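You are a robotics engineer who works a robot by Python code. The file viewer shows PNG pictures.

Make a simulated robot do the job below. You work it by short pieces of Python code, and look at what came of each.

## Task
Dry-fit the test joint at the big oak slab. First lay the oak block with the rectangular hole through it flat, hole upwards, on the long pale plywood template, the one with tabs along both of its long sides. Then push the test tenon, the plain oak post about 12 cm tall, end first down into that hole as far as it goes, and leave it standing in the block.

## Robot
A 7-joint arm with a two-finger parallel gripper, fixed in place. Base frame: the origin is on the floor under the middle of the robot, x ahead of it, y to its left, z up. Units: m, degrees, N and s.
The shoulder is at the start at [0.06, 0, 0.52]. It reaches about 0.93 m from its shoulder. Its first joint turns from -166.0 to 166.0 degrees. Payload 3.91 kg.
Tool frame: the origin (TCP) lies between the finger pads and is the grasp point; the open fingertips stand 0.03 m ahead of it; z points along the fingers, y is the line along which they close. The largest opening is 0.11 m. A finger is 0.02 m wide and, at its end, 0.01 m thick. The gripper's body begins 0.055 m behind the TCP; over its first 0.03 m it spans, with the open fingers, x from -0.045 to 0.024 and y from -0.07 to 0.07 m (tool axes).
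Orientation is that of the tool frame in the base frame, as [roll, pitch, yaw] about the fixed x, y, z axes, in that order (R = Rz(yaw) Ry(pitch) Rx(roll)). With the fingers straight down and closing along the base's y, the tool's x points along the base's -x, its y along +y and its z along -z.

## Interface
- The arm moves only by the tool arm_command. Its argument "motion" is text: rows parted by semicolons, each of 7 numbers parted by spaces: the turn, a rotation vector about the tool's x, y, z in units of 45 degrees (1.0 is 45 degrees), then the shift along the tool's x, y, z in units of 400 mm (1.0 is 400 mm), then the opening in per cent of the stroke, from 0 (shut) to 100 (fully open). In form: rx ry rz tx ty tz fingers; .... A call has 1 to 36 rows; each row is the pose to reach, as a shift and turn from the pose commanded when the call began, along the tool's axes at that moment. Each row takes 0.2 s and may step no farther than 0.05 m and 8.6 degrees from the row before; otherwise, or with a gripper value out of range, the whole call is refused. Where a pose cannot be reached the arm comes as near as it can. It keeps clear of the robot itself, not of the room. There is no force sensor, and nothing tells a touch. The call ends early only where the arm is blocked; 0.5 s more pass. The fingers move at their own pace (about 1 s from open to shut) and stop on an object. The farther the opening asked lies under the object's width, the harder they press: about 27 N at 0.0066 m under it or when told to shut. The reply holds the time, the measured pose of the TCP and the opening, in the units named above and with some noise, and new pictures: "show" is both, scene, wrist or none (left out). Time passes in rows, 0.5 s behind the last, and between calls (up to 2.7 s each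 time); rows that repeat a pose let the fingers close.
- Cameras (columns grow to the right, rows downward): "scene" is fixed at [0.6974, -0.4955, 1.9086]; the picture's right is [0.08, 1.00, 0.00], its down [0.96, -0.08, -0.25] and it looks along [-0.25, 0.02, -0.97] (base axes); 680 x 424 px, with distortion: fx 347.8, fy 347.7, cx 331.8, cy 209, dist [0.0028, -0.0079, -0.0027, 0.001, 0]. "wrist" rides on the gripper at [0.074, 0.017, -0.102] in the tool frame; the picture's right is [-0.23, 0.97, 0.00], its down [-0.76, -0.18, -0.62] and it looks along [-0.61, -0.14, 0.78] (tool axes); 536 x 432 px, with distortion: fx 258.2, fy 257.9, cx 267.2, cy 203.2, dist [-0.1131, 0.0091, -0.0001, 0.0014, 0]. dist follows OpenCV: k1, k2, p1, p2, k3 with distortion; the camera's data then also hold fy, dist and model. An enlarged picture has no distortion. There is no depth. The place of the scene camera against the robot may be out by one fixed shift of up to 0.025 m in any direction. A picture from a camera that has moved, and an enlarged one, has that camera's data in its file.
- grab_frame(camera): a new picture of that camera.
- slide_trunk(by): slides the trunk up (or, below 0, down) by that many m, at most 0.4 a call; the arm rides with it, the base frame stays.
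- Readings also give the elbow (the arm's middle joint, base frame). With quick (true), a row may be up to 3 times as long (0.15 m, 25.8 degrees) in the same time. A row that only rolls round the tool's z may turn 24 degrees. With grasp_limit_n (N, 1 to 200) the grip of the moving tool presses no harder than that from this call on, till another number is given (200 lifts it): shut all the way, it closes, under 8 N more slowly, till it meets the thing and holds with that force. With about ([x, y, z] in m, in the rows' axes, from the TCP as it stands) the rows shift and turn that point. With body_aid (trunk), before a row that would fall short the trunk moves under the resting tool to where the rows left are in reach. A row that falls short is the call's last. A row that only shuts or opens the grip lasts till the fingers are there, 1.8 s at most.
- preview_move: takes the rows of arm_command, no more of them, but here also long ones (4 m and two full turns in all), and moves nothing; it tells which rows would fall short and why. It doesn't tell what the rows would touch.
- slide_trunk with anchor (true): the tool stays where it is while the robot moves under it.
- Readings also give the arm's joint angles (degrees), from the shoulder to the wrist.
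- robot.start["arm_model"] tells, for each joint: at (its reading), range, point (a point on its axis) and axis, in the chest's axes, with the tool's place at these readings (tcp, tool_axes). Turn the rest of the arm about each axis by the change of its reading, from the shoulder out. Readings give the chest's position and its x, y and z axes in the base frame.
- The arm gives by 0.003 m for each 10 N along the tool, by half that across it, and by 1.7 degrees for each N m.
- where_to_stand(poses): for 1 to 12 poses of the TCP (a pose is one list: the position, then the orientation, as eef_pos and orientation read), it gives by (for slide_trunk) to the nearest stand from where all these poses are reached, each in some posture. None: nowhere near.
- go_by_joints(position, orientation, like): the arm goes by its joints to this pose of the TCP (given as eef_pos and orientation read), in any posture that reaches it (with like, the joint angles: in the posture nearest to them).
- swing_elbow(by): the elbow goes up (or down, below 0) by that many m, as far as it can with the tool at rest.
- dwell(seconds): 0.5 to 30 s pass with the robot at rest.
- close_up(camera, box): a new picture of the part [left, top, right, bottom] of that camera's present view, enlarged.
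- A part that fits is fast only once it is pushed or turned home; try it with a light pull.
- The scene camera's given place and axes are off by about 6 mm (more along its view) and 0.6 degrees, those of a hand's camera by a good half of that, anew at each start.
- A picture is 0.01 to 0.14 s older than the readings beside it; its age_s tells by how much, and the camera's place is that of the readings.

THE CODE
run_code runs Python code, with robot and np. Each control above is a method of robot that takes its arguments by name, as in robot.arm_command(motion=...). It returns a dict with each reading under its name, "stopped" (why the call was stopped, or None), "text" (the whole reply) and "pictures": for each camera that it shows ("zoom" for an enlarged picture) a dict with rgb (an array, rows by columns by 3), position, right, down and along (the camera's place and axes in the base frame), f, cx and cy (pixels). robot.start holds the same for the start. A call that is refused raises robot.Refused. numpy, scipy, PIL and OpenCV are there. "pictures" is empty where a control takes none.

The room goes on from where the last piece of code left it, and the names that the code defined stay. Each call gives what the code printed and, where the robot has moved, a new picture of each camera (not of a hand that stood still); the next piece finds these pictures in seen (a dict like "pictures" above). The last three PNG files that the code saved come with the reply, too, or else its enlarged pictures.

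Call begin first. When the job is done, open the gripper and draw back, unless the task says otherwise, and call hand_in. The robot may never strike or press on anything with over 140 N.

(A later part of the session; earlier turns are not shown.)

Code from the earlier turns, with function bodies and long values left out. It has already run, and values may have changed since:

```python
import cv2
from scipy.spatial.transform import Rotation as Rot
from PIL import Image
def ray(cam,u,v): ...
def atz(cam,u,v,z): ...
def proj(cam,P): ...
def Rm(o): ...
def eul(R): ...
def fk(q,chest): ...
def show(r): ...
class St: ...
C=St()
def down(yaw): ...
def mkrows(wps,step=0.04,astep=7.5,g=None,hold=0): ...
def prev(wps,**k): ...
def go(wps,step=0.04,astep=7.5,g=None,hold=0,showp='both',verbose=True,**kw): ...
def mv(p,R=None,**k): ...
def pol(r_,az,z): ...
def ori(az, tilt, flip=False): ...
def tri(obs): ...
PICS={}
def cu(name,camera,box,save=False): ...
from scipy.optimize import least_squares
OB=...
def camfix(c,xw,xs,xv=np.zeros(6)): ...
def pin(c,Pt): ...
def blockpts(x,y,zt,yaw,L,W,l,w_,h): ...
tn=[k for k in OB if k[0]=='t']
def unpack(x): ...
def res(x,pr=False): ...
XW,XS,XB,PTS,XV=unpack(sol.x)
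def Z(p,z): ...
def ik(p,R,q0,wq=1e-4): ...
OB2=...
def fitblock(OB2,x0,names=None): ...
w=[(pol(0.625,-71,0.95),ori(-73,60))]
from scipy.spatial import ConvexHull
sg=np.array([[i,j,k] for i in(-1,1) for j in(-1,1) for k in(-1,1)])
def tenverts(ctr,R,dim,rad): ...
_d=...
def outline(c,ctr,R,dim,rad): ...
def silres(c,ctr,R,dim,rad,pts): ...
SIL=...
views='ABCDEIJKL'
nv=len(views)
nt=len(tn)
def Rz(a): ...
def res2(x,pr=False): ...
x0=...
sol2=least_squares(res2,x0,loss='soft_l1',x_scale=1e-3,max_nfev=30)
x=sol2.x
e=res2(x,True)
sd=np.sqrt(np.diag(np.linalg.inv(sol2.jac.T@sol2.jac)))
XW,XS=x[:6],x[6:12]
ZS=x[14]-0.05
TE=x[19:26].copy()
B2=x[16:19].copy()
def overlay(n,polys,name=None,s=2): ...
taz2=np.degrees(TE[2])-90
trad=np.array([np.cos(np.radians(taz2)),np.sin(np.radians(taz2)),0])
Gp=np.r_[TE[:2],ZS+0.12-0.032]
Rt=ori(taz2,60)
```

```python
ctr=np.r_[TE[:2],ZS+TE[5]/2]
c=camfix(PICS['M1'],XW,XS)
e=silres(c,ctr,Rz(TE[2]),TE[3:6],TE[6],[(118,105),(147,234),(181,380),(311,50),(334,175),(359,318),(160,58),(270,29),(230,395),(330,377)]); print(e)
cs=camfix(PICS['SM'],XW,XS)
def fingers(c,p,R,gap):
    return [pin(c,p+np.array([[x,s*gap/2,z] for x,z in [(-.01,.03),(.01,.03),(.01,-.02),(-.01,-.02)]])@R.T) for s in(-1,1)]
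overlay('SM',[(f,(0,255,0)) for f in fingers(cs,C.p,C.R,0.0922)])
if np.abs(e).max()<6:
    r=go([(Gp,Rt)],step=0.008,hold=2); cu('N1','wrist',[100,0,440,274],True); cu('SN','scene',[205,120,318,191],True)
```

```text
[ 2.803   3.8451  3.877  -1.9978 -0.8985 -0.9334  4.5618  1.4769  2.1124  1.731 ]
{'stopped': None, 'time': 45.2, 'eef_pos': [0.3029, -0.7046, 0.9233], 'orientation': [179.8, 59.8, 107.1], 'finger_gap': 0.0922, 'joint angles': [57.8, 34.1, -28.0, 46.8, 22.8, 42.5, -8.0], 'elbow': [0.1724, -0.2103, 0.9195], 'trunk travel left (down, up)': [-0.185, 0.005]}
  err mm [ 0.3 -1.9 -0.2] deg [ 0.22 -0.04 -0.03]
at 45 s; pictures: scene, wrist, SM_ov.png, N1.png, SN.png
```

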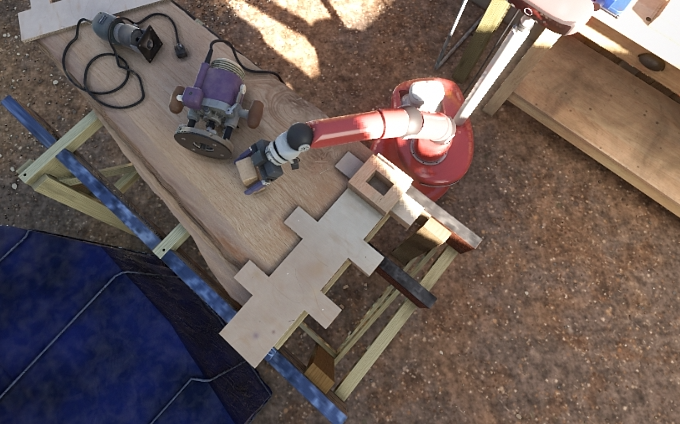

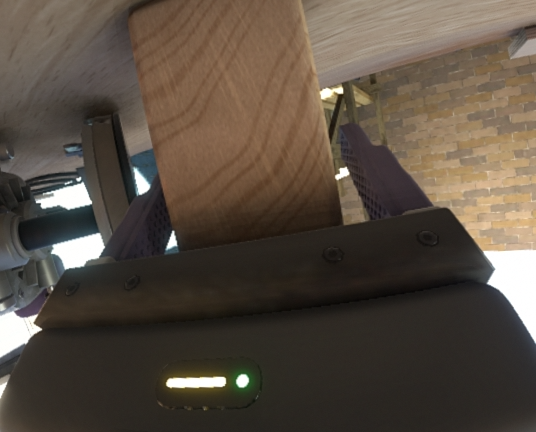

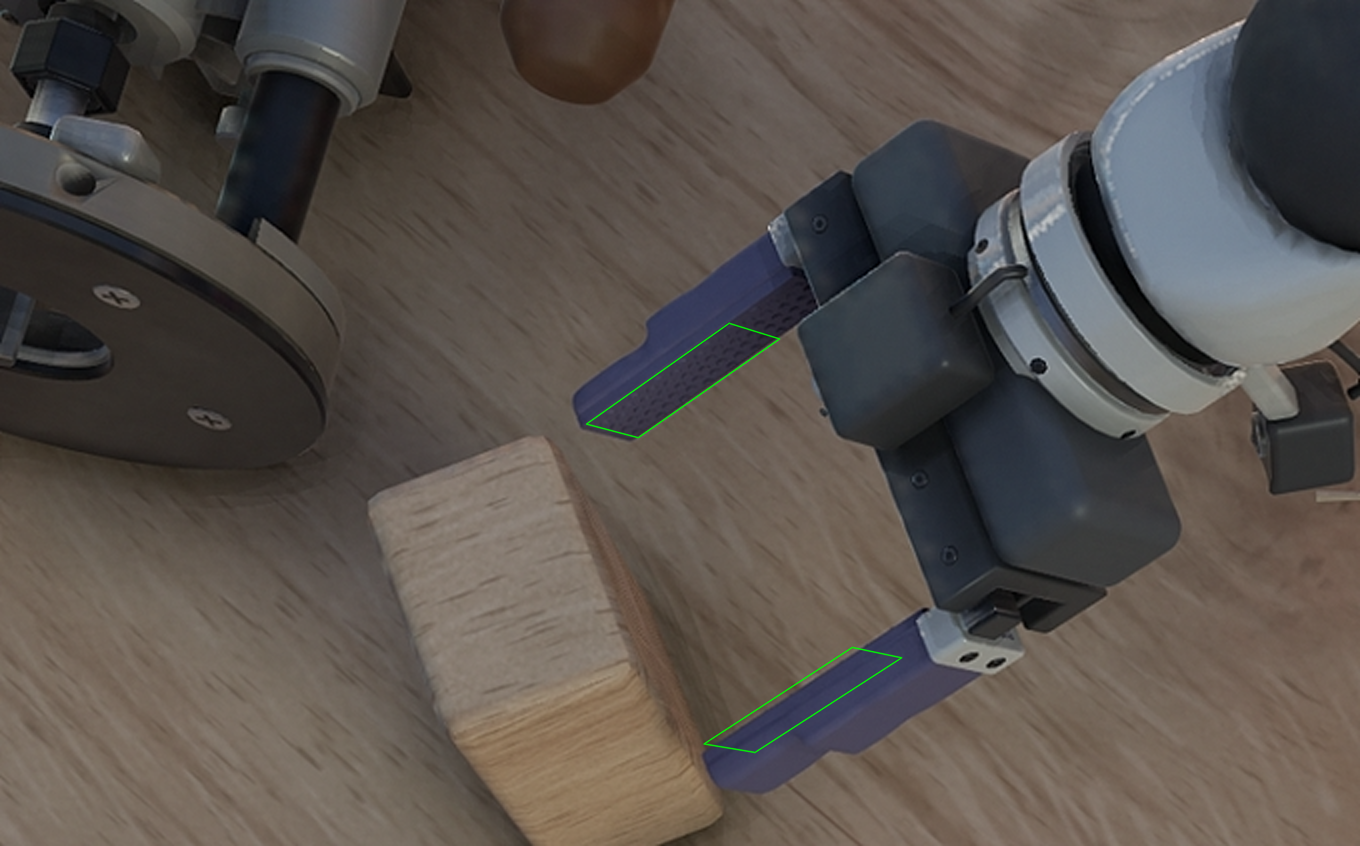

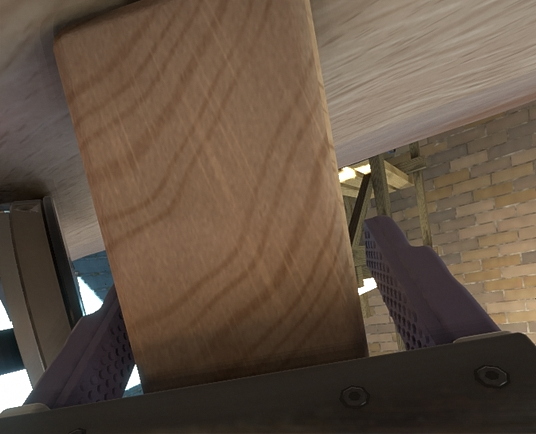

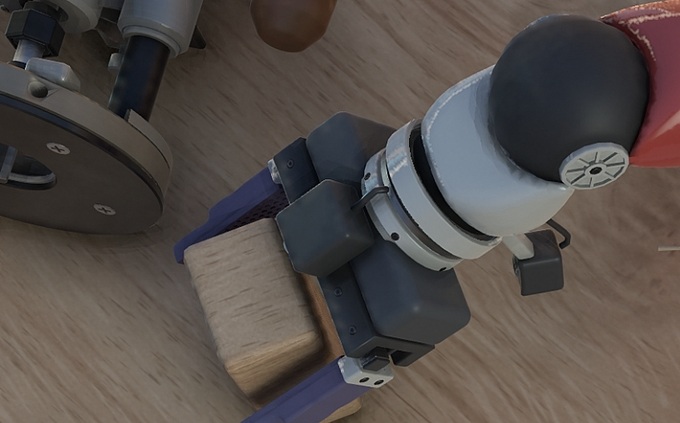

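```python
Gp2=Gp-0.0012*Rt[:,1]-0.001*trad
r=go([(Gp2,Rt)],hold=1,verbose=False)
r=mv(C.p,g=68,hold=2,verbose=False)
r=mv(C.p,g=0,hold=6); cu('N2','wrist',[100,0,440,274],True); cu('SN2','scene',[205,130,318,201],True)
def meas(n=5):
    ps=[];Rs=[]
    for i in range(n):
        r=robot.dwell(seconds=0.5); ps.append(r['eef_pos']); Rs.append(Rm(r['orientation']))
    C.last=r
    return np.mean(ps,0),Rot.from_matrix(Rs).mean().as_matrix(),np.std(ps,0)
mp,mR,ms=meas(); print(mp,eul(mR),ms,mp-C.p)
GRASP=(mp,mR)
```

```text
{'stopped': None, 'time': 48.5, 'eef_pos': [0.3004, -0.7014, 0.9233], 'orientation': [180.0, 59.7, 107.3], 'finger_gap': 0.0698, 'joint angles': [57.8, 33.8, -27.9, 47.2, 22.8, 42.3, -8.3], 'elbow': [0.1687, -0.2115, 0.9237], 'trunk travel left (down, up)': [-0.185, 0.005]}
  err mm [-0.7  0.7 -0.2] deg [0.29 0.09 0.  ]
[ 0.3004 -0.7014  0.9233] [180.   59.7 107.3] [0. 0. 0.] [-0.0007  0.0007 -0.0002]
at 51 s; pictures: scene, wrist, N2.png, SN2.png
```

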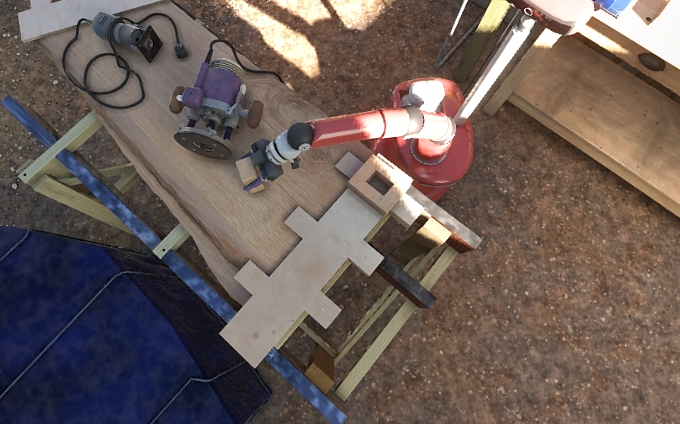

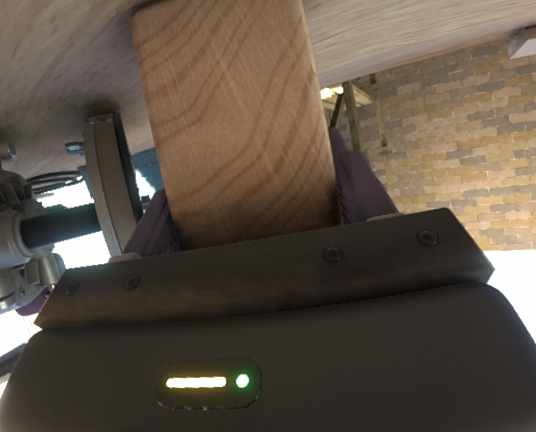

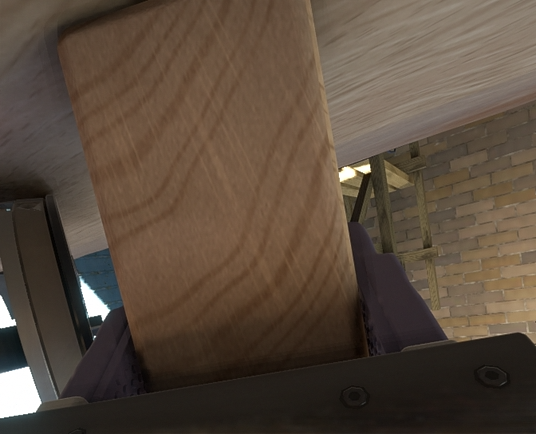

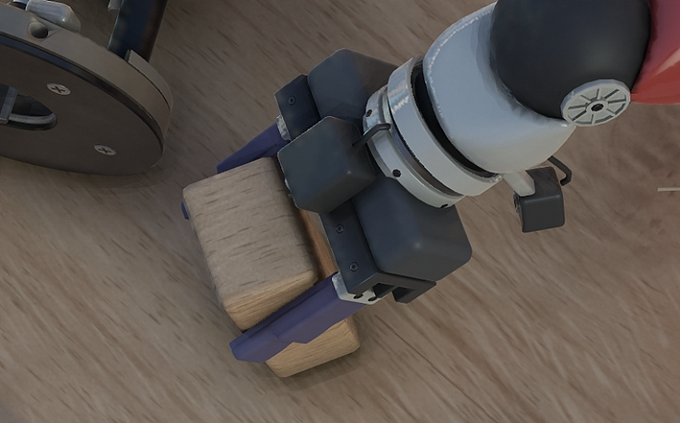

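```python
haz=np.degrees(B2[2])-90; hrad=np.array([np.cos(np.radians(haz)),np.sin(np.radians(haz)),0]); htan=np.array([-hrad[1],hrad[0],0])
Rh=ori(haz,60); ZB=ZS+0.062; HC=np.r_[B2[:2],ZB]
Hh=0.0878 # TCP above tenon bottom
w=[(Gp2+[0,0,0.02],Rt),(Gp2-0.12*trad+[0,0,0.085],Rt),(pol(0.52,-60,1.015),ori(-60,60)),(Z(HC,ZB+Hh+0.025),Rh)]
prev(w)
r=go(w[:1],step=0.005,verbose=False); 
r=go(w[1:],step=0.018,astep=3,hold=3); cu('O1','wrist',[100,0,440,274],True); cu('SO','scene',[325,130,438,221],True)
```

```text
every row is in reach
{'stopped': None, 'time': 59.1, 'eef_pos': [0.3565, -0.3123, 1.0106], 'orientation': [179.7, 60.1, 134.4], 'finger_gap': 0.0701, 'joint angles': [27.5, -18.1, -13.0, 94.4, -9.8, 43.4, 6.5], 'elbow': [-0.0161, 0.0304, 1.0], 'trunk travel left (down, up)': [-0.185, 0.005]}
  err mm [ 0.1 -0.   0.3] deg [ 0.03 -0.18 -0.  ]
at 59 s; pictures: scene, wrist, O1.png, SO.png
```

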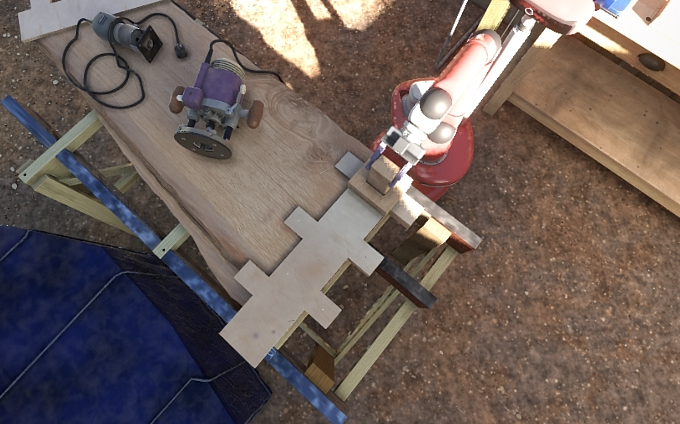

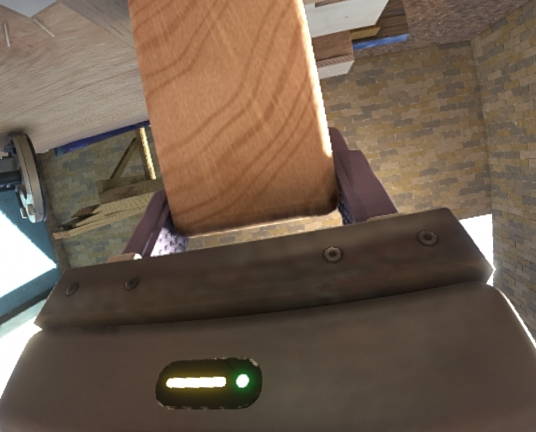

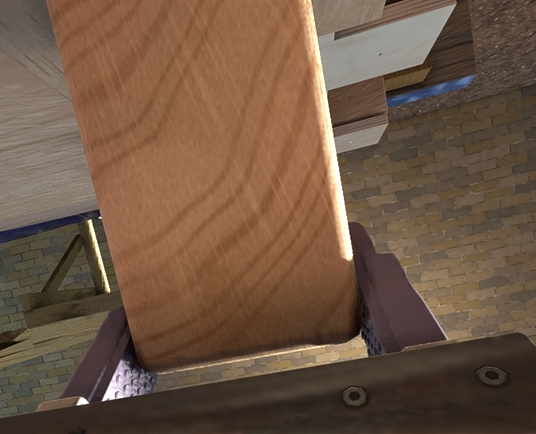

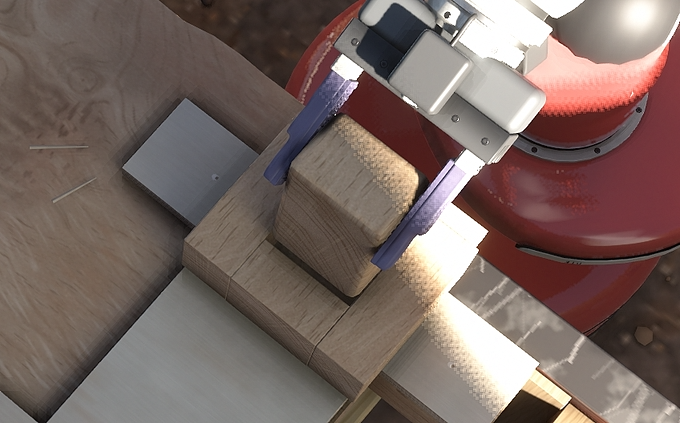

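```python
cu('O2','wrist',[100,0,440,274],True); cu('SO2','scene',[350,140,420,215],True)
print(np.abs(PICS['O2']['rgb'].astype(float)-PICS['O1']['rgb']).mean())
# predicted outline had nothing slipped
Tt_R=GRASP[1].T@Rz(TE[2]); Tt_p=GRASP[1].T@(np.r_[TE[:2]-0.0012*Rt[:2,1],ZS+0.06]-GRASP[0]); print(Tt_p)
mp,mR=np.array(C.last['eef_pos']),Rm(C.last['orientation'])
cs=camfix(PICS['SO2'],XW,XS); bp=blockpts(*HC,B2[2],0.15,0.12,0.07,0.05,0.05)
overlay('SO2',[(outline(cs,mp+mR@Tt_p,mR@Tt_R,[0.0695,0.049,0.12],0.004)[0],(0,255,0)),(pin(cs,[bp[k] for k in['hN','hE','hS','hW']]),(255,0,0)),(pin(cs,[bp[k] for k in['bN','bE','bS','bW']]),(255,0,0))])
```

```text
2.70447159364468
[0.023  0.0005 0.0157]
at 59 s; pictures: O2.png, SO2.png, SO2_ov.png
```

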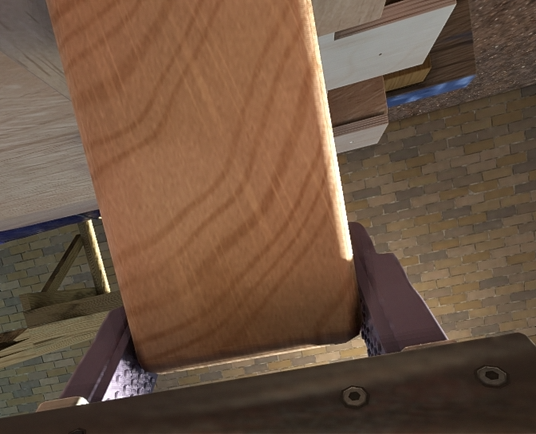

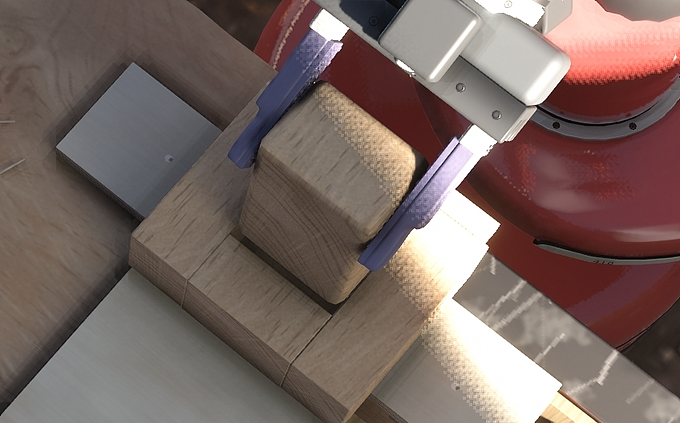

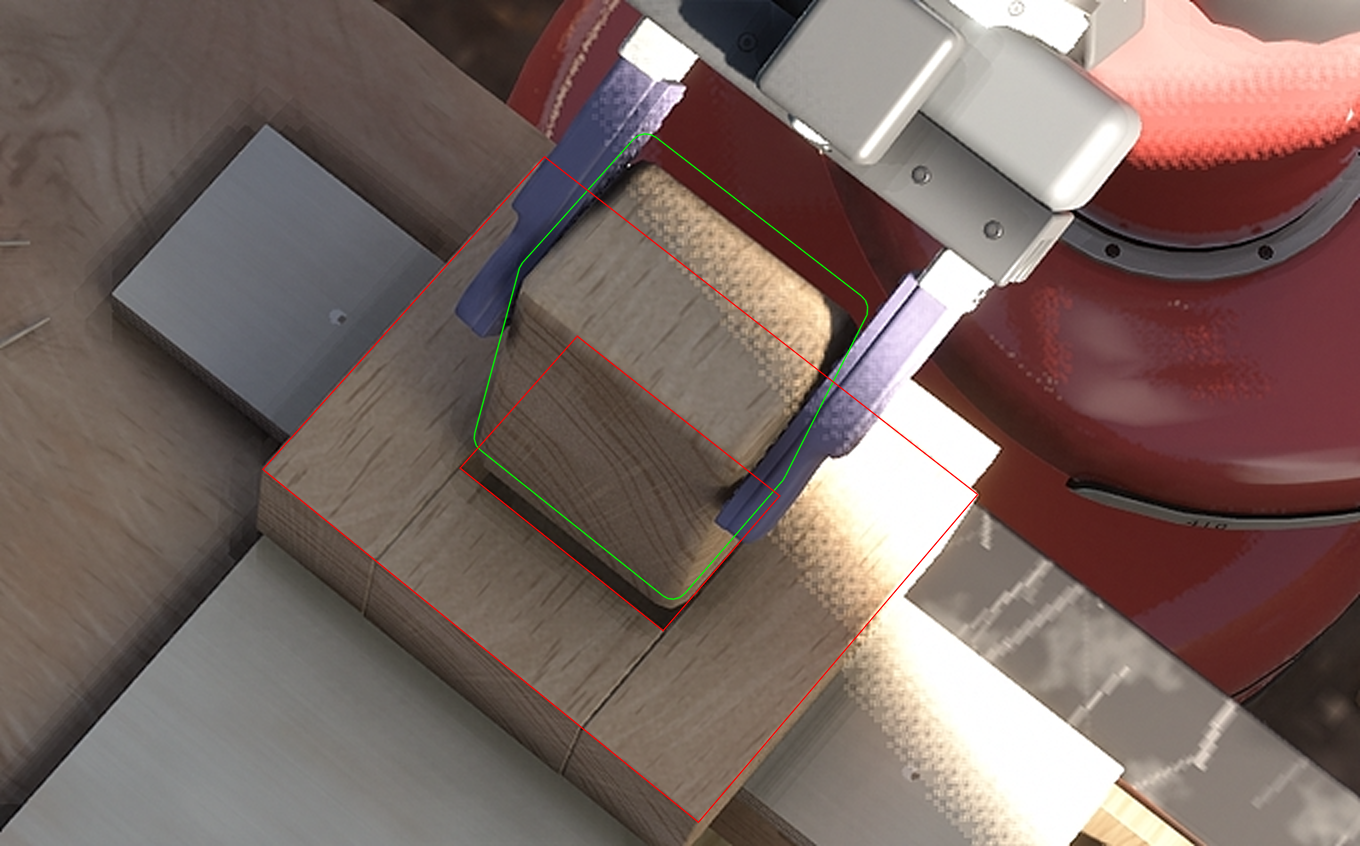

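```python
SILO={'O2':[(52,20),(75,110),(101,218),(124,305),(313,15),(331,130),(342,200),(353,262),(165,372),(240,358),(330,342)],
'SO2':[(335,88),(375,117),(412,146),(246,240),(285,270),(325,299),(243,215),(250,185),(305,97),(275,130)]}
def fitten(SILO,x0,dim,rad):
    def f(x):
        R=Rz(B2[2])@Rot.from_rotvec(x[3:6]).as_matrix()
        return np.concatenate([silres(camfix(PICS[n],XW,XS),x[:3],R,dim,rad,l) for n,l in SILO.items()])
    s=least_squares(f,x0,loss='soft_l1',x_scale=1e-3); R=Rz(B2[2])@Rot.from_rotvec(s.x[3:6]).as_matrix()
    return s,R
for dim in ([0.0695,0.049,0.12],[0.068,0.048,0.12]):
    s,R=fitten(SILO,np.r_[HC[:2],0.97,0,0,0],dim,0.005)
    bot=s.x[:3]-R[:,2]*0.06; d=bot-HC
    print(s.x[:3],np.degrees(s.x[3:]),'bottom rel hole (tan,rad,z) mm',1000*np.array([d@htan,d@hrad,d[2]]),s.fun.round(1))
for n in ['SO2','O2']:
    overlay(n,[(outline(camfix(PICS[n],XW,XS),s.x[:3],R,dim,0.005)[0],(0,255,0))])
```

```text
[ 0.3553 -0.3118  0.9631] [-1.2129  0.1111  2.4618] bottom rel hole (tan,rad,z) mm [-0.5812  0.1353  5.5684] [ 0.  -0.2  1.   0.1  0.9 -0.7 -1.6 -1.2  1.7  0.3 -0.7  0.4  0.1 -2.  -0.3  0.8  0.5 -4.4 -2.5 -5.5 -3.3]
[ 0.3545 -0.3114  0.9629] [-1.0804  0.2223  0.3551] bottom rel hole (tan,rad,z) mm [-0.9311 -0.8443  5.4276] [ 0.8  0.9  2.4  1.7  2.4  0.6 -0.5 -0.2  1.   0.3  0.2 -1.6 -0.2 -0.7  3.9  3.2  1.1 -3.  -0.9 -3.2 -2.7]
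at 59 s; pictures: SO2_ov.png, O2_ov.png
```

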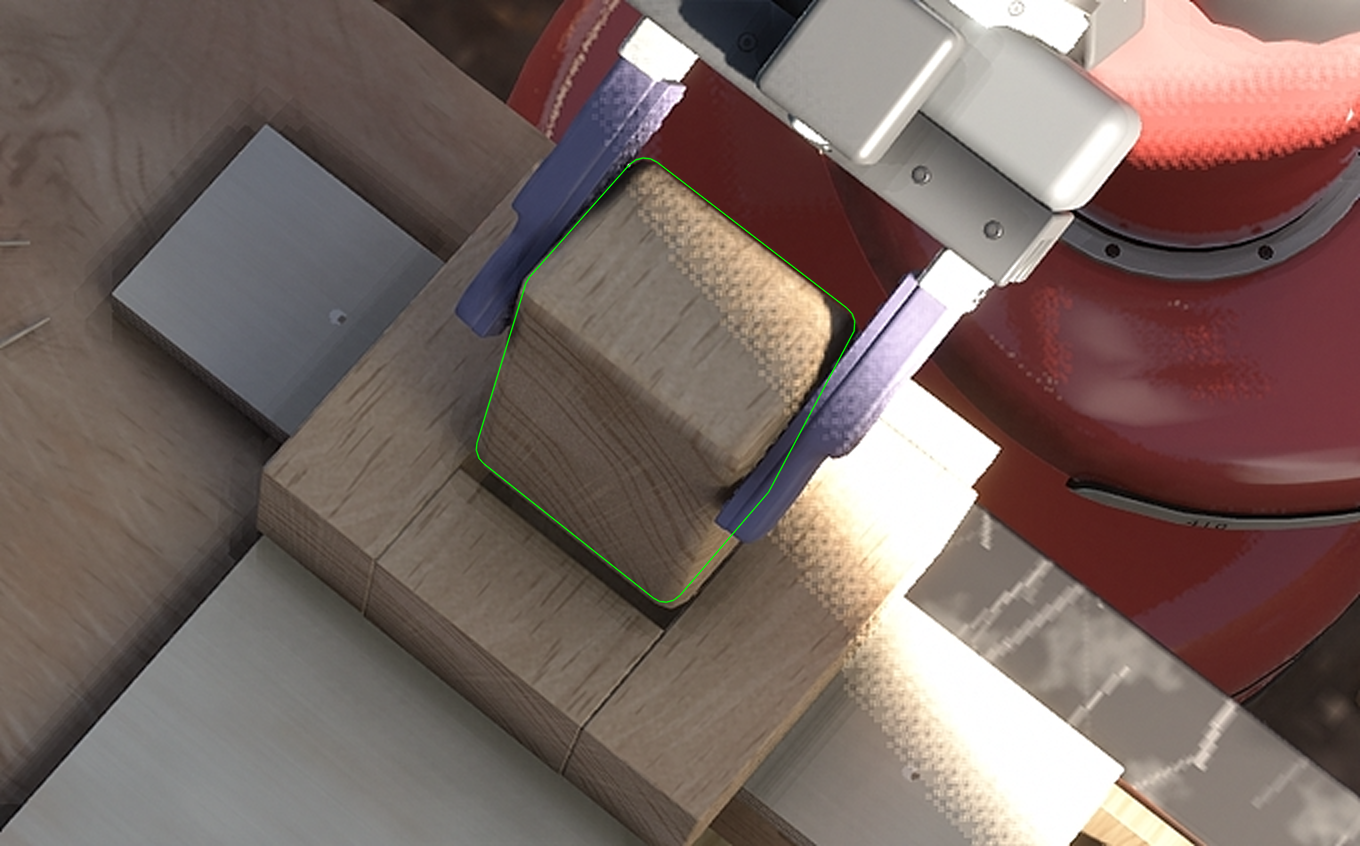

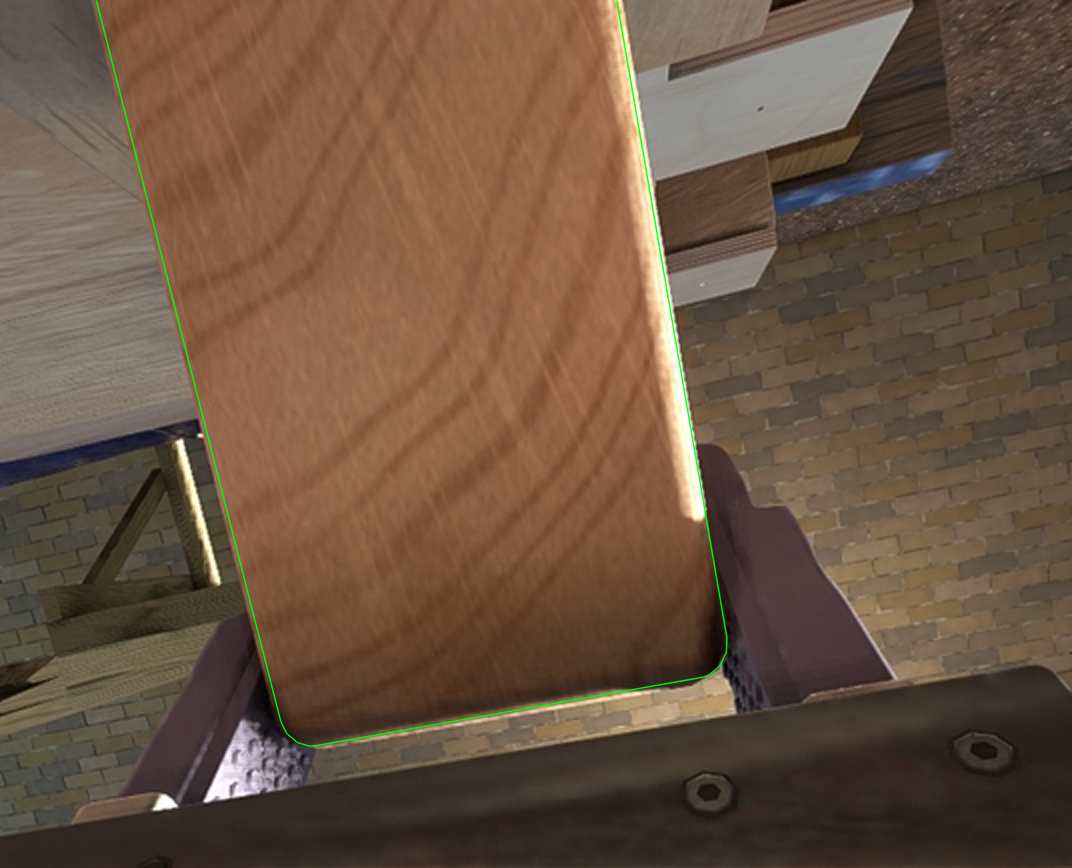

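```python
r=robot.dwell(seconds=1.0); show(r); C.last=r
cu('O3','wrist',[100,0,440,274],True)
def shift(a,b,roi):
    A=cv2.cvtColor(PICS[a]['rgb'],cv2.COLOR_RGB2GRAY).astype(np.float32)[roi[1]:roi[3],roi[0]:roi[2]]
    B=cv2.cvtColor(PICS[b]['rgb'],cv2.COLOR_RGB2GRAY).astype(np.float32)[roi[1]:roi[3],roi[0]:roi[2]]
    return cv2.phaseCorrelate(A,B,cv2.createHanningWindow(A.shape[::-1],cv2.CV_32F))
print(shift('O1','O2',[120,100,310,330]),shift('O2','O3',[120,100,310,330]))
```

```text
{'stopped': None, 'time': 60.1, 'eef_pos': [0.3565, -0.3123, 1.0107], 'orientation': [179.7, 60.1, 134.4], 'finger_gap': 0.0701, 'joint angles': [27.5, -18.1, -13.0, 94.4, -9.8, 43.4, 6.5], 'elbow': [-0.0161, 0.0304, 1.0], 'trunk travel left (down, up)': [-0.185, 0.005]}
((0.0238633751517483, -0.003203634516182774), 0.9956128358840942) ((-0.017398836360527525, -0.019924873691692824), 1.0404634800222186)
at 60 s; pictures: scene, wrist, O3.png
```

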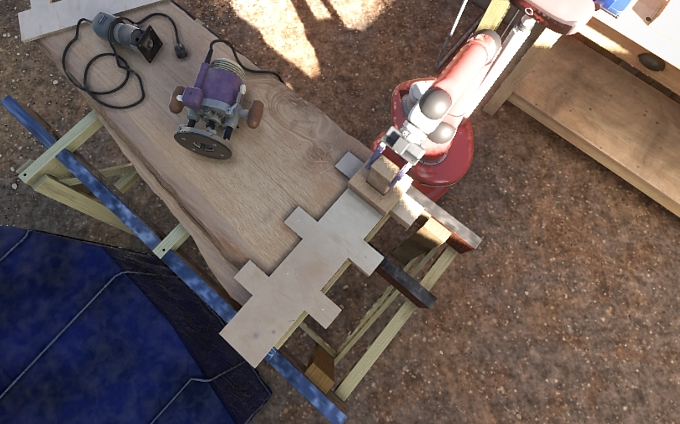

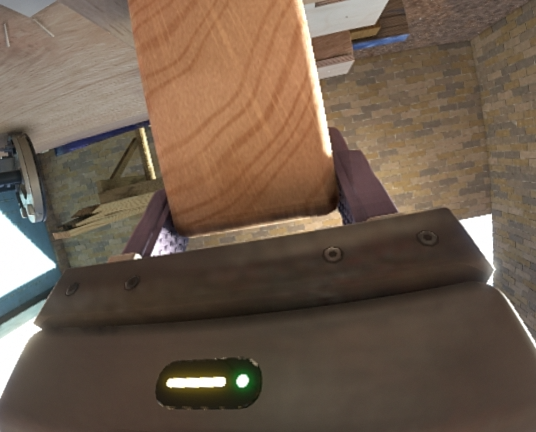

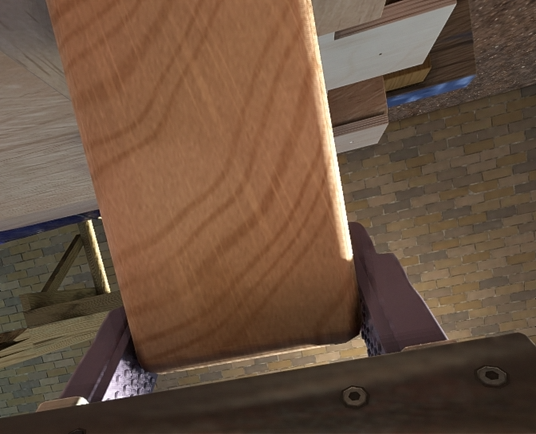

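```python
from scipy.ndimage import map_coordinates, gaussian_filter1d
def edgepts(n,a,b,win=4,k=6,half=5):
    im=PICS[n]['rgb'].astype(float); a=np.array(a,float); b=np.array(b,float); t=(b-a)/np.linalg.norm(b-a); nn=np.array([-t[1],t[0]]); out=[]
    ss=np.arange(-win-3,win+3.01,0.25)
    for f in np.linspace(0,1,k):
        c0=a+(b-a)*f; pts=c0+ss[:,None,None]*nn+np.arange(-half,half+1)[None,:,None]*t
        pr=np.stack([map_coordinates(np.log(im[...,ch]+8),[pts[...,1],pts[...,0]],order=1,mode='nearest').mean(1) for ch in range(3)],1)
        g=np.linalg.norm(gaussian_filter1d(pr,3,axis=0,order=1),axis=1); g[np.abs(ss)>win]=0
        out.append(c0+ss[g.argmax()]*nn)
    return np.array(out)
# hole size from closest wrist views and scene
for n,cor in dict(C1=[(227,179),(368,170),(346,315),(237,320)],E1=[(299,136),(469,92),(465,296),(335,320)],SB=[(390,202),(334,271),(230,200),(287,132)]).items():
    c=camfix(PICS[n],XW,XS); cor=np.array(cor,float); a_=np.array([np.cos(x[15]),np.sin(x[15])]); b_=np.array([a_[1],-a_[0]]); v=[]
    for i in range(4):
        A,B=cor[i],cor[(i+1)%4]; E=edgepts(n,A+(B-A)*.15,B+(A-B)*.15,win=3)
        Pw=np.array([atz(c,u,v_,ZS+0.05)[:2] for u,v_ in E])-x[12:14]; v.append(np.median(Pw@(a_ if i%2==0 else b_)))
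    print(n,np.array(v)*1000,(v[0]-v[2])*1000,(v[1]-v[3])*1000)
def crop(n,box,s,name):
    im=PICS[n]['rgb'][box[1]:box[3],box[0]:box[2]]
    im=(255*(im/255.)**0.7).astype(np.uint8)
    Image.fromarray(cv2.resize(im,None,fx=s,fy=s,interpolation=cv2.INTER_CUBIC)).save(name+'.png')
crop('SO2',[200,60,460,330],4,'c1'); crop('STn',[220,110,440,360],4,'c2')
```

```text
C1 [ 35.4931  24.6555 -34.8892 -25.7226] 70.38223426858751 50.37807185164908
E1 [ 35.6432  24.7497 -35.6356 -26.0167] 71.2788309740754 50.76637512746013
SB [ 34.9488  24.7616 -35.9736 -25.6427] 70.92241163624827 50.404275654106414
at 60 s; pictures: c1.png, c2.png
```

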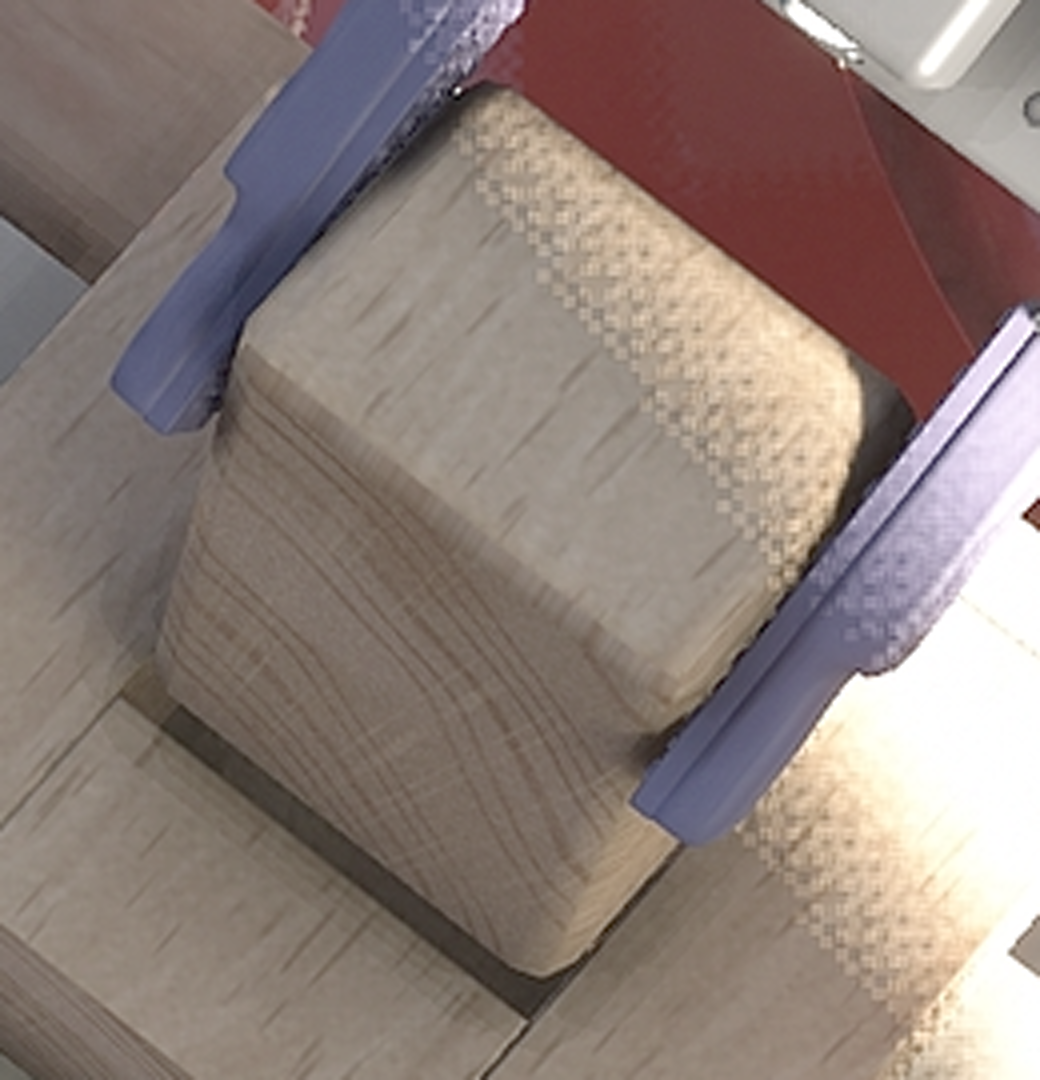

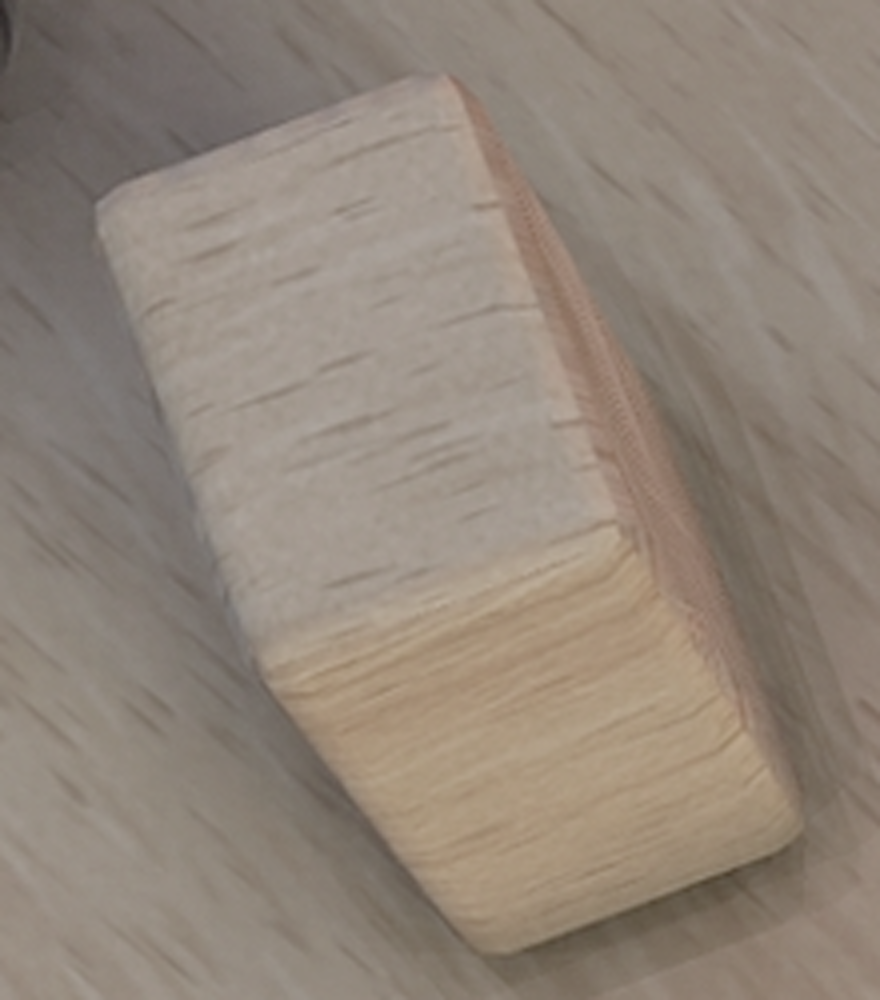

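```python
def E(n,segs,**k): return np.concatenate([edgepts(n,a,b,**k) for a,b in segs])
SA={'STn':E('STn',[((262,150),(312,132)),((250,180),(277,258)),((296,292),(328,335)),((356,344),(405,327)),((392,240),(412,292)),((343,143),(358,168))],win=3,k=5),
'M1':E('M1',[((119,105),(181,375)),((311,50),(361,330)),((220,396),(335,376))],win=4,k=6),
'N1':E('N1',[((57,65),(135,355)),((311,10),(364,335))],win=4,k=6)}
def fA(y):
    o=[]
    for i,(n,l) in enumerate(SA.items()):
        ctr=np.array([TE[0]+y[5+3*i],TE[1]+y[6+3*i],ZS+y[3]/2+y[7+3*i]])
        o+=list(silres(camfix(PICS[n],XW,XS),ctr,Rz(y[0]),y[1:4],y[4],l)/0.6)
    return np.r_[o,y[5:]/0.001]
s=least_squares(fA,np.r_[TE[2],0.0695,0.049,0.12,0.005,np.zeros(9)],loss='soft_l1',x_scale=1e-3); print(np.degrees(s.x[0]),s.x[1:],np.sqrt(np.diag(np.linalg.inv(s.jac.T@s.jac)))[:5]); DIM=s.x[1:4]; RAD=s.x[4]
SO={'O3':E('O3',[((50,12),(122,298)),((313,12),(346,220)),((170,371),(325,343))],win=4,k=6),
'SO2':E('SO2',[((338,89),(408,143)),((250,240),(322,297)),((241,212),(251,180)),((349,296),(366,276))],win=3,k=5,half=3)}
s,R=fitten(SO,np.r_[HC[:2],0.963,0,0,0],DIM,RAD)
bot=s.x[:3]-R[:,2]*DIM[2]/2; d=bot-HC
print(s.x[:3],np.degrees(s.x[3:]),'bottom rel hole (tan,rad,z) mm',1000*np.array([d@htan,d@hrad,d[2]]),s.fun.round(1))
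cs=camfix(PICS['SO2'],XW,XS)
def rel(n,seg,**k):
    c=camfix(PICS[n],XW,XS); Pw=np.array([atz(c,u,v,ZB) for u,v in E(n,seg,**k)])-HC; return (np.stack([Pw@htan,Pw@hrad],1)*1000).round(1).T
print('hole far',rel('SO2',[((245,245),(322,308))],win=2)); print('blk far',rel('SO2',[((145,245),(335,400))],win=2));print('blk left',rel('SO2',[((140,226),(215,142))],win=2)); print('hole right',rel('SO2',[((337,309),(350,295))],win=2,k=3,half=2))
# grain homography N2 -> O3
a=cv2.cvtColor(PICS['N2']['rgb'],cv2.COLOR_RGB2GRAY).astype(np.float32); b=cv2.cvtColor(PICS['O3']['rgb'],cv2.COLOR_RGB2GRAY).astype(np.float32)
def hp(a): a=np.log(a+5); return cv2.GaussianBlur(a,(0,0),1.2)-cv2.GaussianBlur(a,(0,0),6)
a,b=hp(a),hp(b)
cN=camfix(PICS['N2'],XW,XS); cO=camfix(PICS['O3'],XW,XS)
R0=Rz(TE[2]); c0=np.r_[TE[:2]-0.0012*Rt[:2,1],ZS+0.06]
gx,gz=np.meshgrid(np.linspace(-.026,.026,70),np.linspace(-.022,.05,90)); G=np.stack([gx.ravel(),np.full(gx.size,DIM[1]/2),gz.ravel()],1)
def samp(im,c,ctr,R): uv=pin(c,ctr+G@R.T); return map_coordinates(im,[uv[:,1],uv[:,0]],order=1,mode='nearest')
ref=samp(a,cN,c0,R0)
def fh(y): return samp(b,cO,y[:3],Rz(B2[2])@Rot.from_rotvec(y[3:]).as_matrix())-ref
best=min([least_squares(fh,np.r_[0.3562,-0.3125,0.963+dz,0,0,0],x_scale=[1e-3]*3+[1e-2]*3,loss='soft_l1',f_scale=0.02) for dz in(-.003,-.0015,0,.0015,.003)],key=lambda s:s.cost)
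R2=Rz(B2[2])@Rot.from_rotvec(best.x[3:]).as_matrix(); d=best.x[:3]-R2[:,2]*0.06-HC
print('grain',best.x[:3],np.degrees(best.x[3:]),np.corrcoef(ref,best.fun+ref)[0,1],1000*np.array([d@htan,d@hrad,d[2]]))
```

```text
17.55184777571004 [ 0.0693  0.048   0.1163  0.0022 -0.0011 -0.0005  0.0001 -0.0006  0.0003  0.0042 -0.0009  0.0023 -0.    ] [0.0058 0.0009 0.0004 0.0015 0.002 ]
[ 0.3556 -0.3114  0.9639] [-0.6397 -0.1799  3.6021] bottom rel hole (tan,rad,z) mm [ 0.2585 -0.5364  8.2218] [ 0.6 -0.   0.1 -0.1  0.1 -0.1 -0.5 -0.5 -0.2 -0.4 -0.3 -0.3  3.2  0.3 -0.2 -0.9 -1.3  1.5  2.4  1.1 -0.2 -1.5 -2.8 -1.8 -0.5  1.   2.3  3.8 -0.8
 -0.6 -0.9 -1.1 -0.7  0.1 -0.   0.6  1.   1.6]
hole far [[-24.6 -13.8  -3.    7.7  18.3  29. ]
 [ 25.2  25.1  25.1  25.1  25.1  24.9]]
blk far [[-65.3 -38.6 -12.1  14.1  40.1  65.9]
 [ 60.2  60.   60.1  60.   59.8  59.8]]
blk left [[-75.4 -74.9 -75.4 -75.3 -75.5 -75.6]
 [ 53.2  40.6  27.9  15.1   2.3 -10.6]]
hole right [[35.9 34.5 34.8]
 [20.4 15.   9.7]]
grain [ 0.3573 -0.3144  0.9618] [-2.3953  1.0521  0.3186] 0.421402216411365 [-1.9224  4.6382  4.3808]
at 60 s; pictures: none, as the robot has not moved
```

```python
print('tenon far-bottom',rel('SO2',[((250,240),(322,297))],win=3,half=3)); print('tenon right-bottom',rel('SO2',[((349,296),(366,276))],win=3,k=4,half=2))
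def fitc(SO,dim,rad,z0=0.963,wts=None):
    def f(y):
        R=Rz(B2[2])@Rot.from_rotvec([y[3],y[4],0]).as_matrix(); o=[]
        for n,l in SO.items():
            off=y[5:8] if PICS[n]['camera']=='wrist' else np.zeros(3)
            o+=list(silres(camfix(PICS[n],XW,XS),y[:3]+off,R,dim,rad,l)/0.7)
        return np.r_[o,y[5:8]/0.001,y[4]/np.radians(0.4)]
    s=least_squares(f,np.r_[HC[:2],z0,np.zeros(5)],loss='soft_l1',x_scale=1e-3); R=Rz(B2[2])@Rot.from_rotvec([s.x[3],s.x[4],0]).as_matrix()
    d=s.x[:3]-R[:,2]*dim[2]/2-HC; t=s.x[:3]+R[:,2]*dim[2]/2-HC
    print(dim,rad,'lean',np.degrees(s.x[3:5]).round(2),'bot',(1000*np.array([d@htan,d@hrad,d[2]])).round(1),'top',(1000*np.array([t@htan,t@hrad,t[2]])).round(1),'off',(s.x[5:]*1000).round(1),'cost',round(s.cost,1))
    return s
for dim in ([0.0697,0.048,0.12],[0.0697,0.0495,0.12]):
    for rad in (0.003,0.005,0.007): s=fitc(SO,dim,rad)
print(s.fun.round(1))
```

```text
tenon far-bottom [[-24.4 -14.4  -4.5   5.4  15.3  25.1]
 [ 20.5  20.5  20.4  20.5  20.4  20.5]]
tenon right-bottom [[35.1 34.8 34.8 34.9]
 [10.5  5.6  0.7 -4.2]]
[0.0697, 0.048, 0.12] 0.003 lean [-0.4  -0.11] bot [ 0.8 -1.   4.7] top [  0.6  -1.9 124.7] off [ 0.1 -2.6  0.3] cost 9.3
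[0.0697, 0.048, 0.12] 0.005 lean [-1.02 -0.12] bot [0.7 0.  5.8] top [  0.5  -2.1 125.8] off [-1.2 -1.1 -0.7] cost 10.2
[0.0697, 0.048, 0.12] 0.007 lean [-1.72 -0.09] bot [0.7 1.1 6.9] top [  0.5  -2.5 126.8] off [-2.5  0.4 -1.6] cost 21.6
[0.0697, 0.0495, 0.12] 0.003 lean [ 0.38 -0.14] bot [ 0.9 -2.   4.2] top [  0.6  -1.2 124.2] off [ 0.8 -3.3  0.6] cost 15.1
[0.0697, 0.0495, 0.12] 0.005 lean [-0.25 -0.23] bot [ 0.8 -1.   5.2] top [  0.3  -1.6 125.2] off [-0.5 -1.8 -0.1] cost 8.6
[0.0697, 0.0495, 0.12] 0.007 lean [-0.88 -0.18] bot [0.7 0.  6.3] top [  0.3  -1.8 126.3] off [-1.8 -0.3 -1.1] cost 14.8
[ 1.2  0.1  0.1 -0.2 -0.2 -0.5 -0.1 -0.1  0.3 -0.1 -0.  -0.   3.2 -0.4 -0.4 -0.8 -0.9  3.8  0.1  0.2  0.2  0.3  0.3 -0.1 -0.2 -0.  -0.1  0.1  1.1
  1.5  1.2  0.9  1.6  1.7  0.9  1.2  1.1  1.4 -1.8 -0.3 -1.1 -0.5]
at 60 s; pictures: none, as the robot has not moved
```

```python
piv=HC+[0,0,0.005]; dR=Rot.from_rotvec(htan*np.radians(0.5)).as_matrix()
Pi=piv+dR@(C.p-piv)-0.0005*htan+0.0007*hrad; Ri=dR@C.R; print(Pi-C.p)
r=go([(Pi,Ri)],hold=2,verbose=False)
r=go([(Pi-[0,0,0.013],Ri)],step=0.001,hold=2)
cu('P1','wrist',[100,0,440,274],True); cu('SP1','scene',[350,140,420,215])
print(shift('O3','P1',[120,100,310,330])); crop('SP1',[120,60,520,424],2.5,'c1')
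```

```text
[ 0.0008 -0.0015 -0.    ]
{'stopped': None, 'time': 64.0, 'eef_pos': [0.3556, -0.3128, 1.0043], 'orientation': [178.1, 59.7, 133.1], 'finger_gap': 0.0701, 'joint angles': [27.4, -18.2, -13.4, 95.4, -9.2, 42.6, 6.6], 'elbow': [-0.0178, 0.03, 0.9965], 'trunk travel left (down, up)': [-0.185, 0.005]}
  err mm [-1.6  1.   7. ] deg [ 0.52 -0.83  0.08]
((-0.04833000209215754, -0.058924778465595296), 1.0376460986004936)
at 64 s; pictures: scene, wrist, P1.png, c1.png
```

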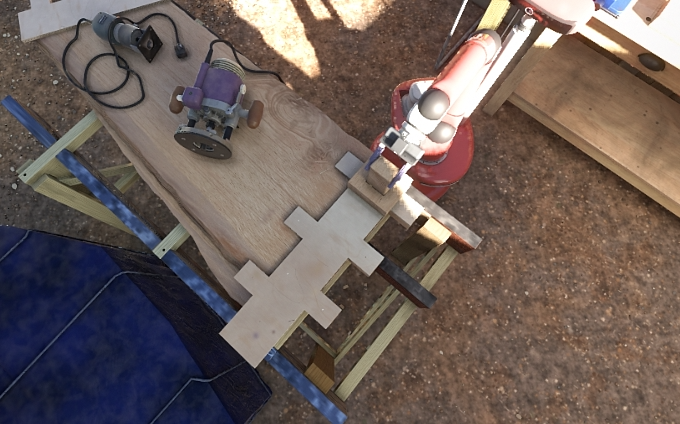

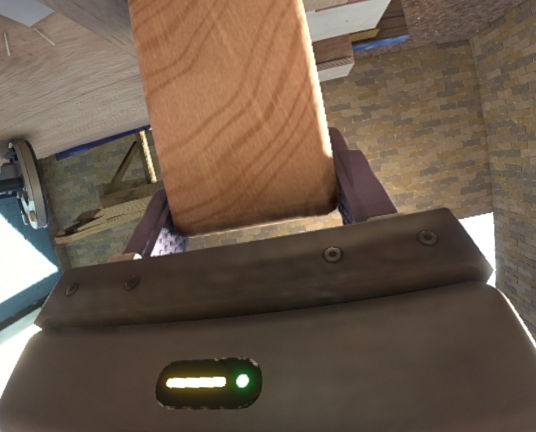

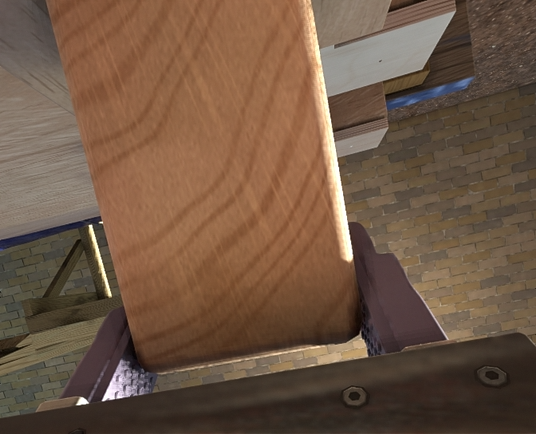

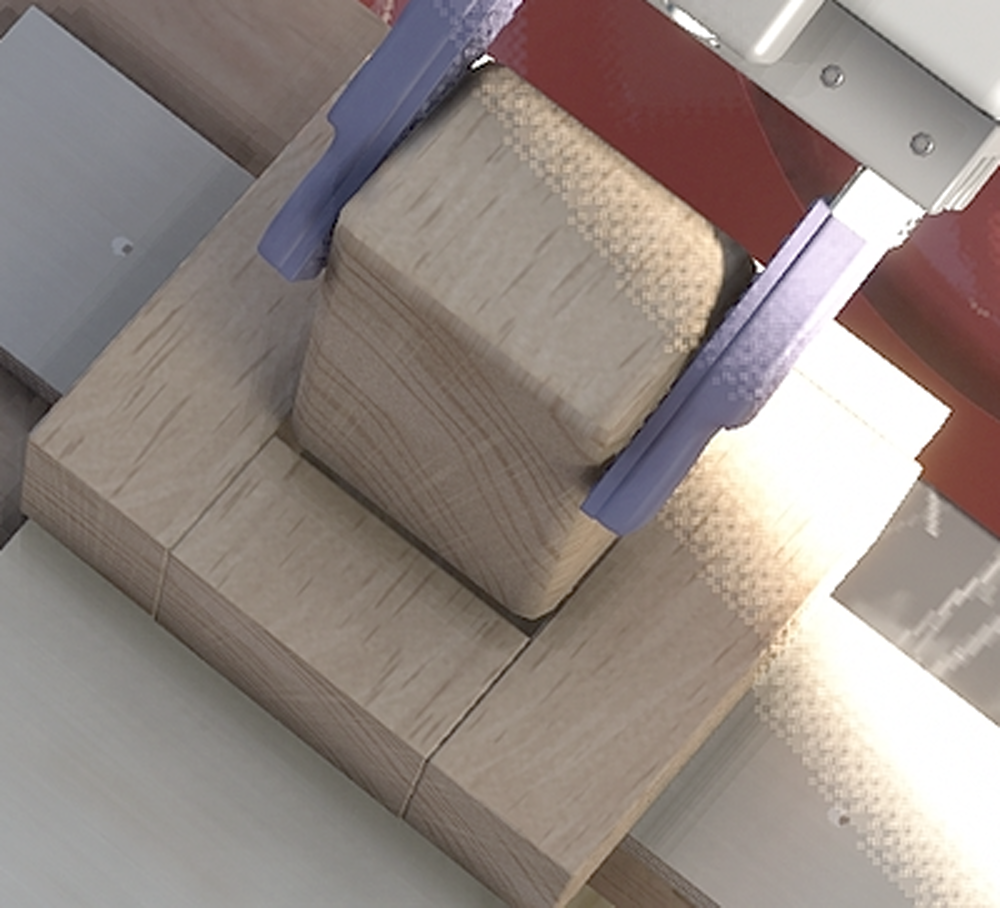

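```python
print('far-bottom',rel('SP1',[((250,245),(322,302))],win=4,half=3,k=3))
r=go([(Pi-[0,0,0.003],Ri)],step=0.003,hold=2)
cu('SP2','scene',[350,140,420,215]); crop('SP2',[200,150,420,340],5,'c1'); crop('SP1',[200,150,420,340],5,'c2')
d=np.array(r['eef_pos'])-HC; print(d@htan,d@hrad,d[2])
```

```text
far-bottom [[-22.4   2.4  27. ]
 [ 25.1  24.9  24.8]]
{'stopped': None, 'time': 65.3, 'eef_pos': [0.3559, -0.3134, 1.008], 'orientation': [179.7, 59.3, 134.3], 'finger_gap': 0.0701, 'joint angles': [27.4, -17.7, -13.2, 94.2, -9.6, 43.9, 6.4], 'elbow': [-0.0173, 0.0283, 0.9976], 'trunk travel left (down, up)': [-0.185, 0.005]}
  err mm [-1.3  0.4  0.7] deg [ 0.25  0.03 -0.1 ]
-0.0011354309560881938 0.0004321032324249641 0.1104816461940652
at 65 s; pictures: scene, wrist, c1.png, c2.png
```

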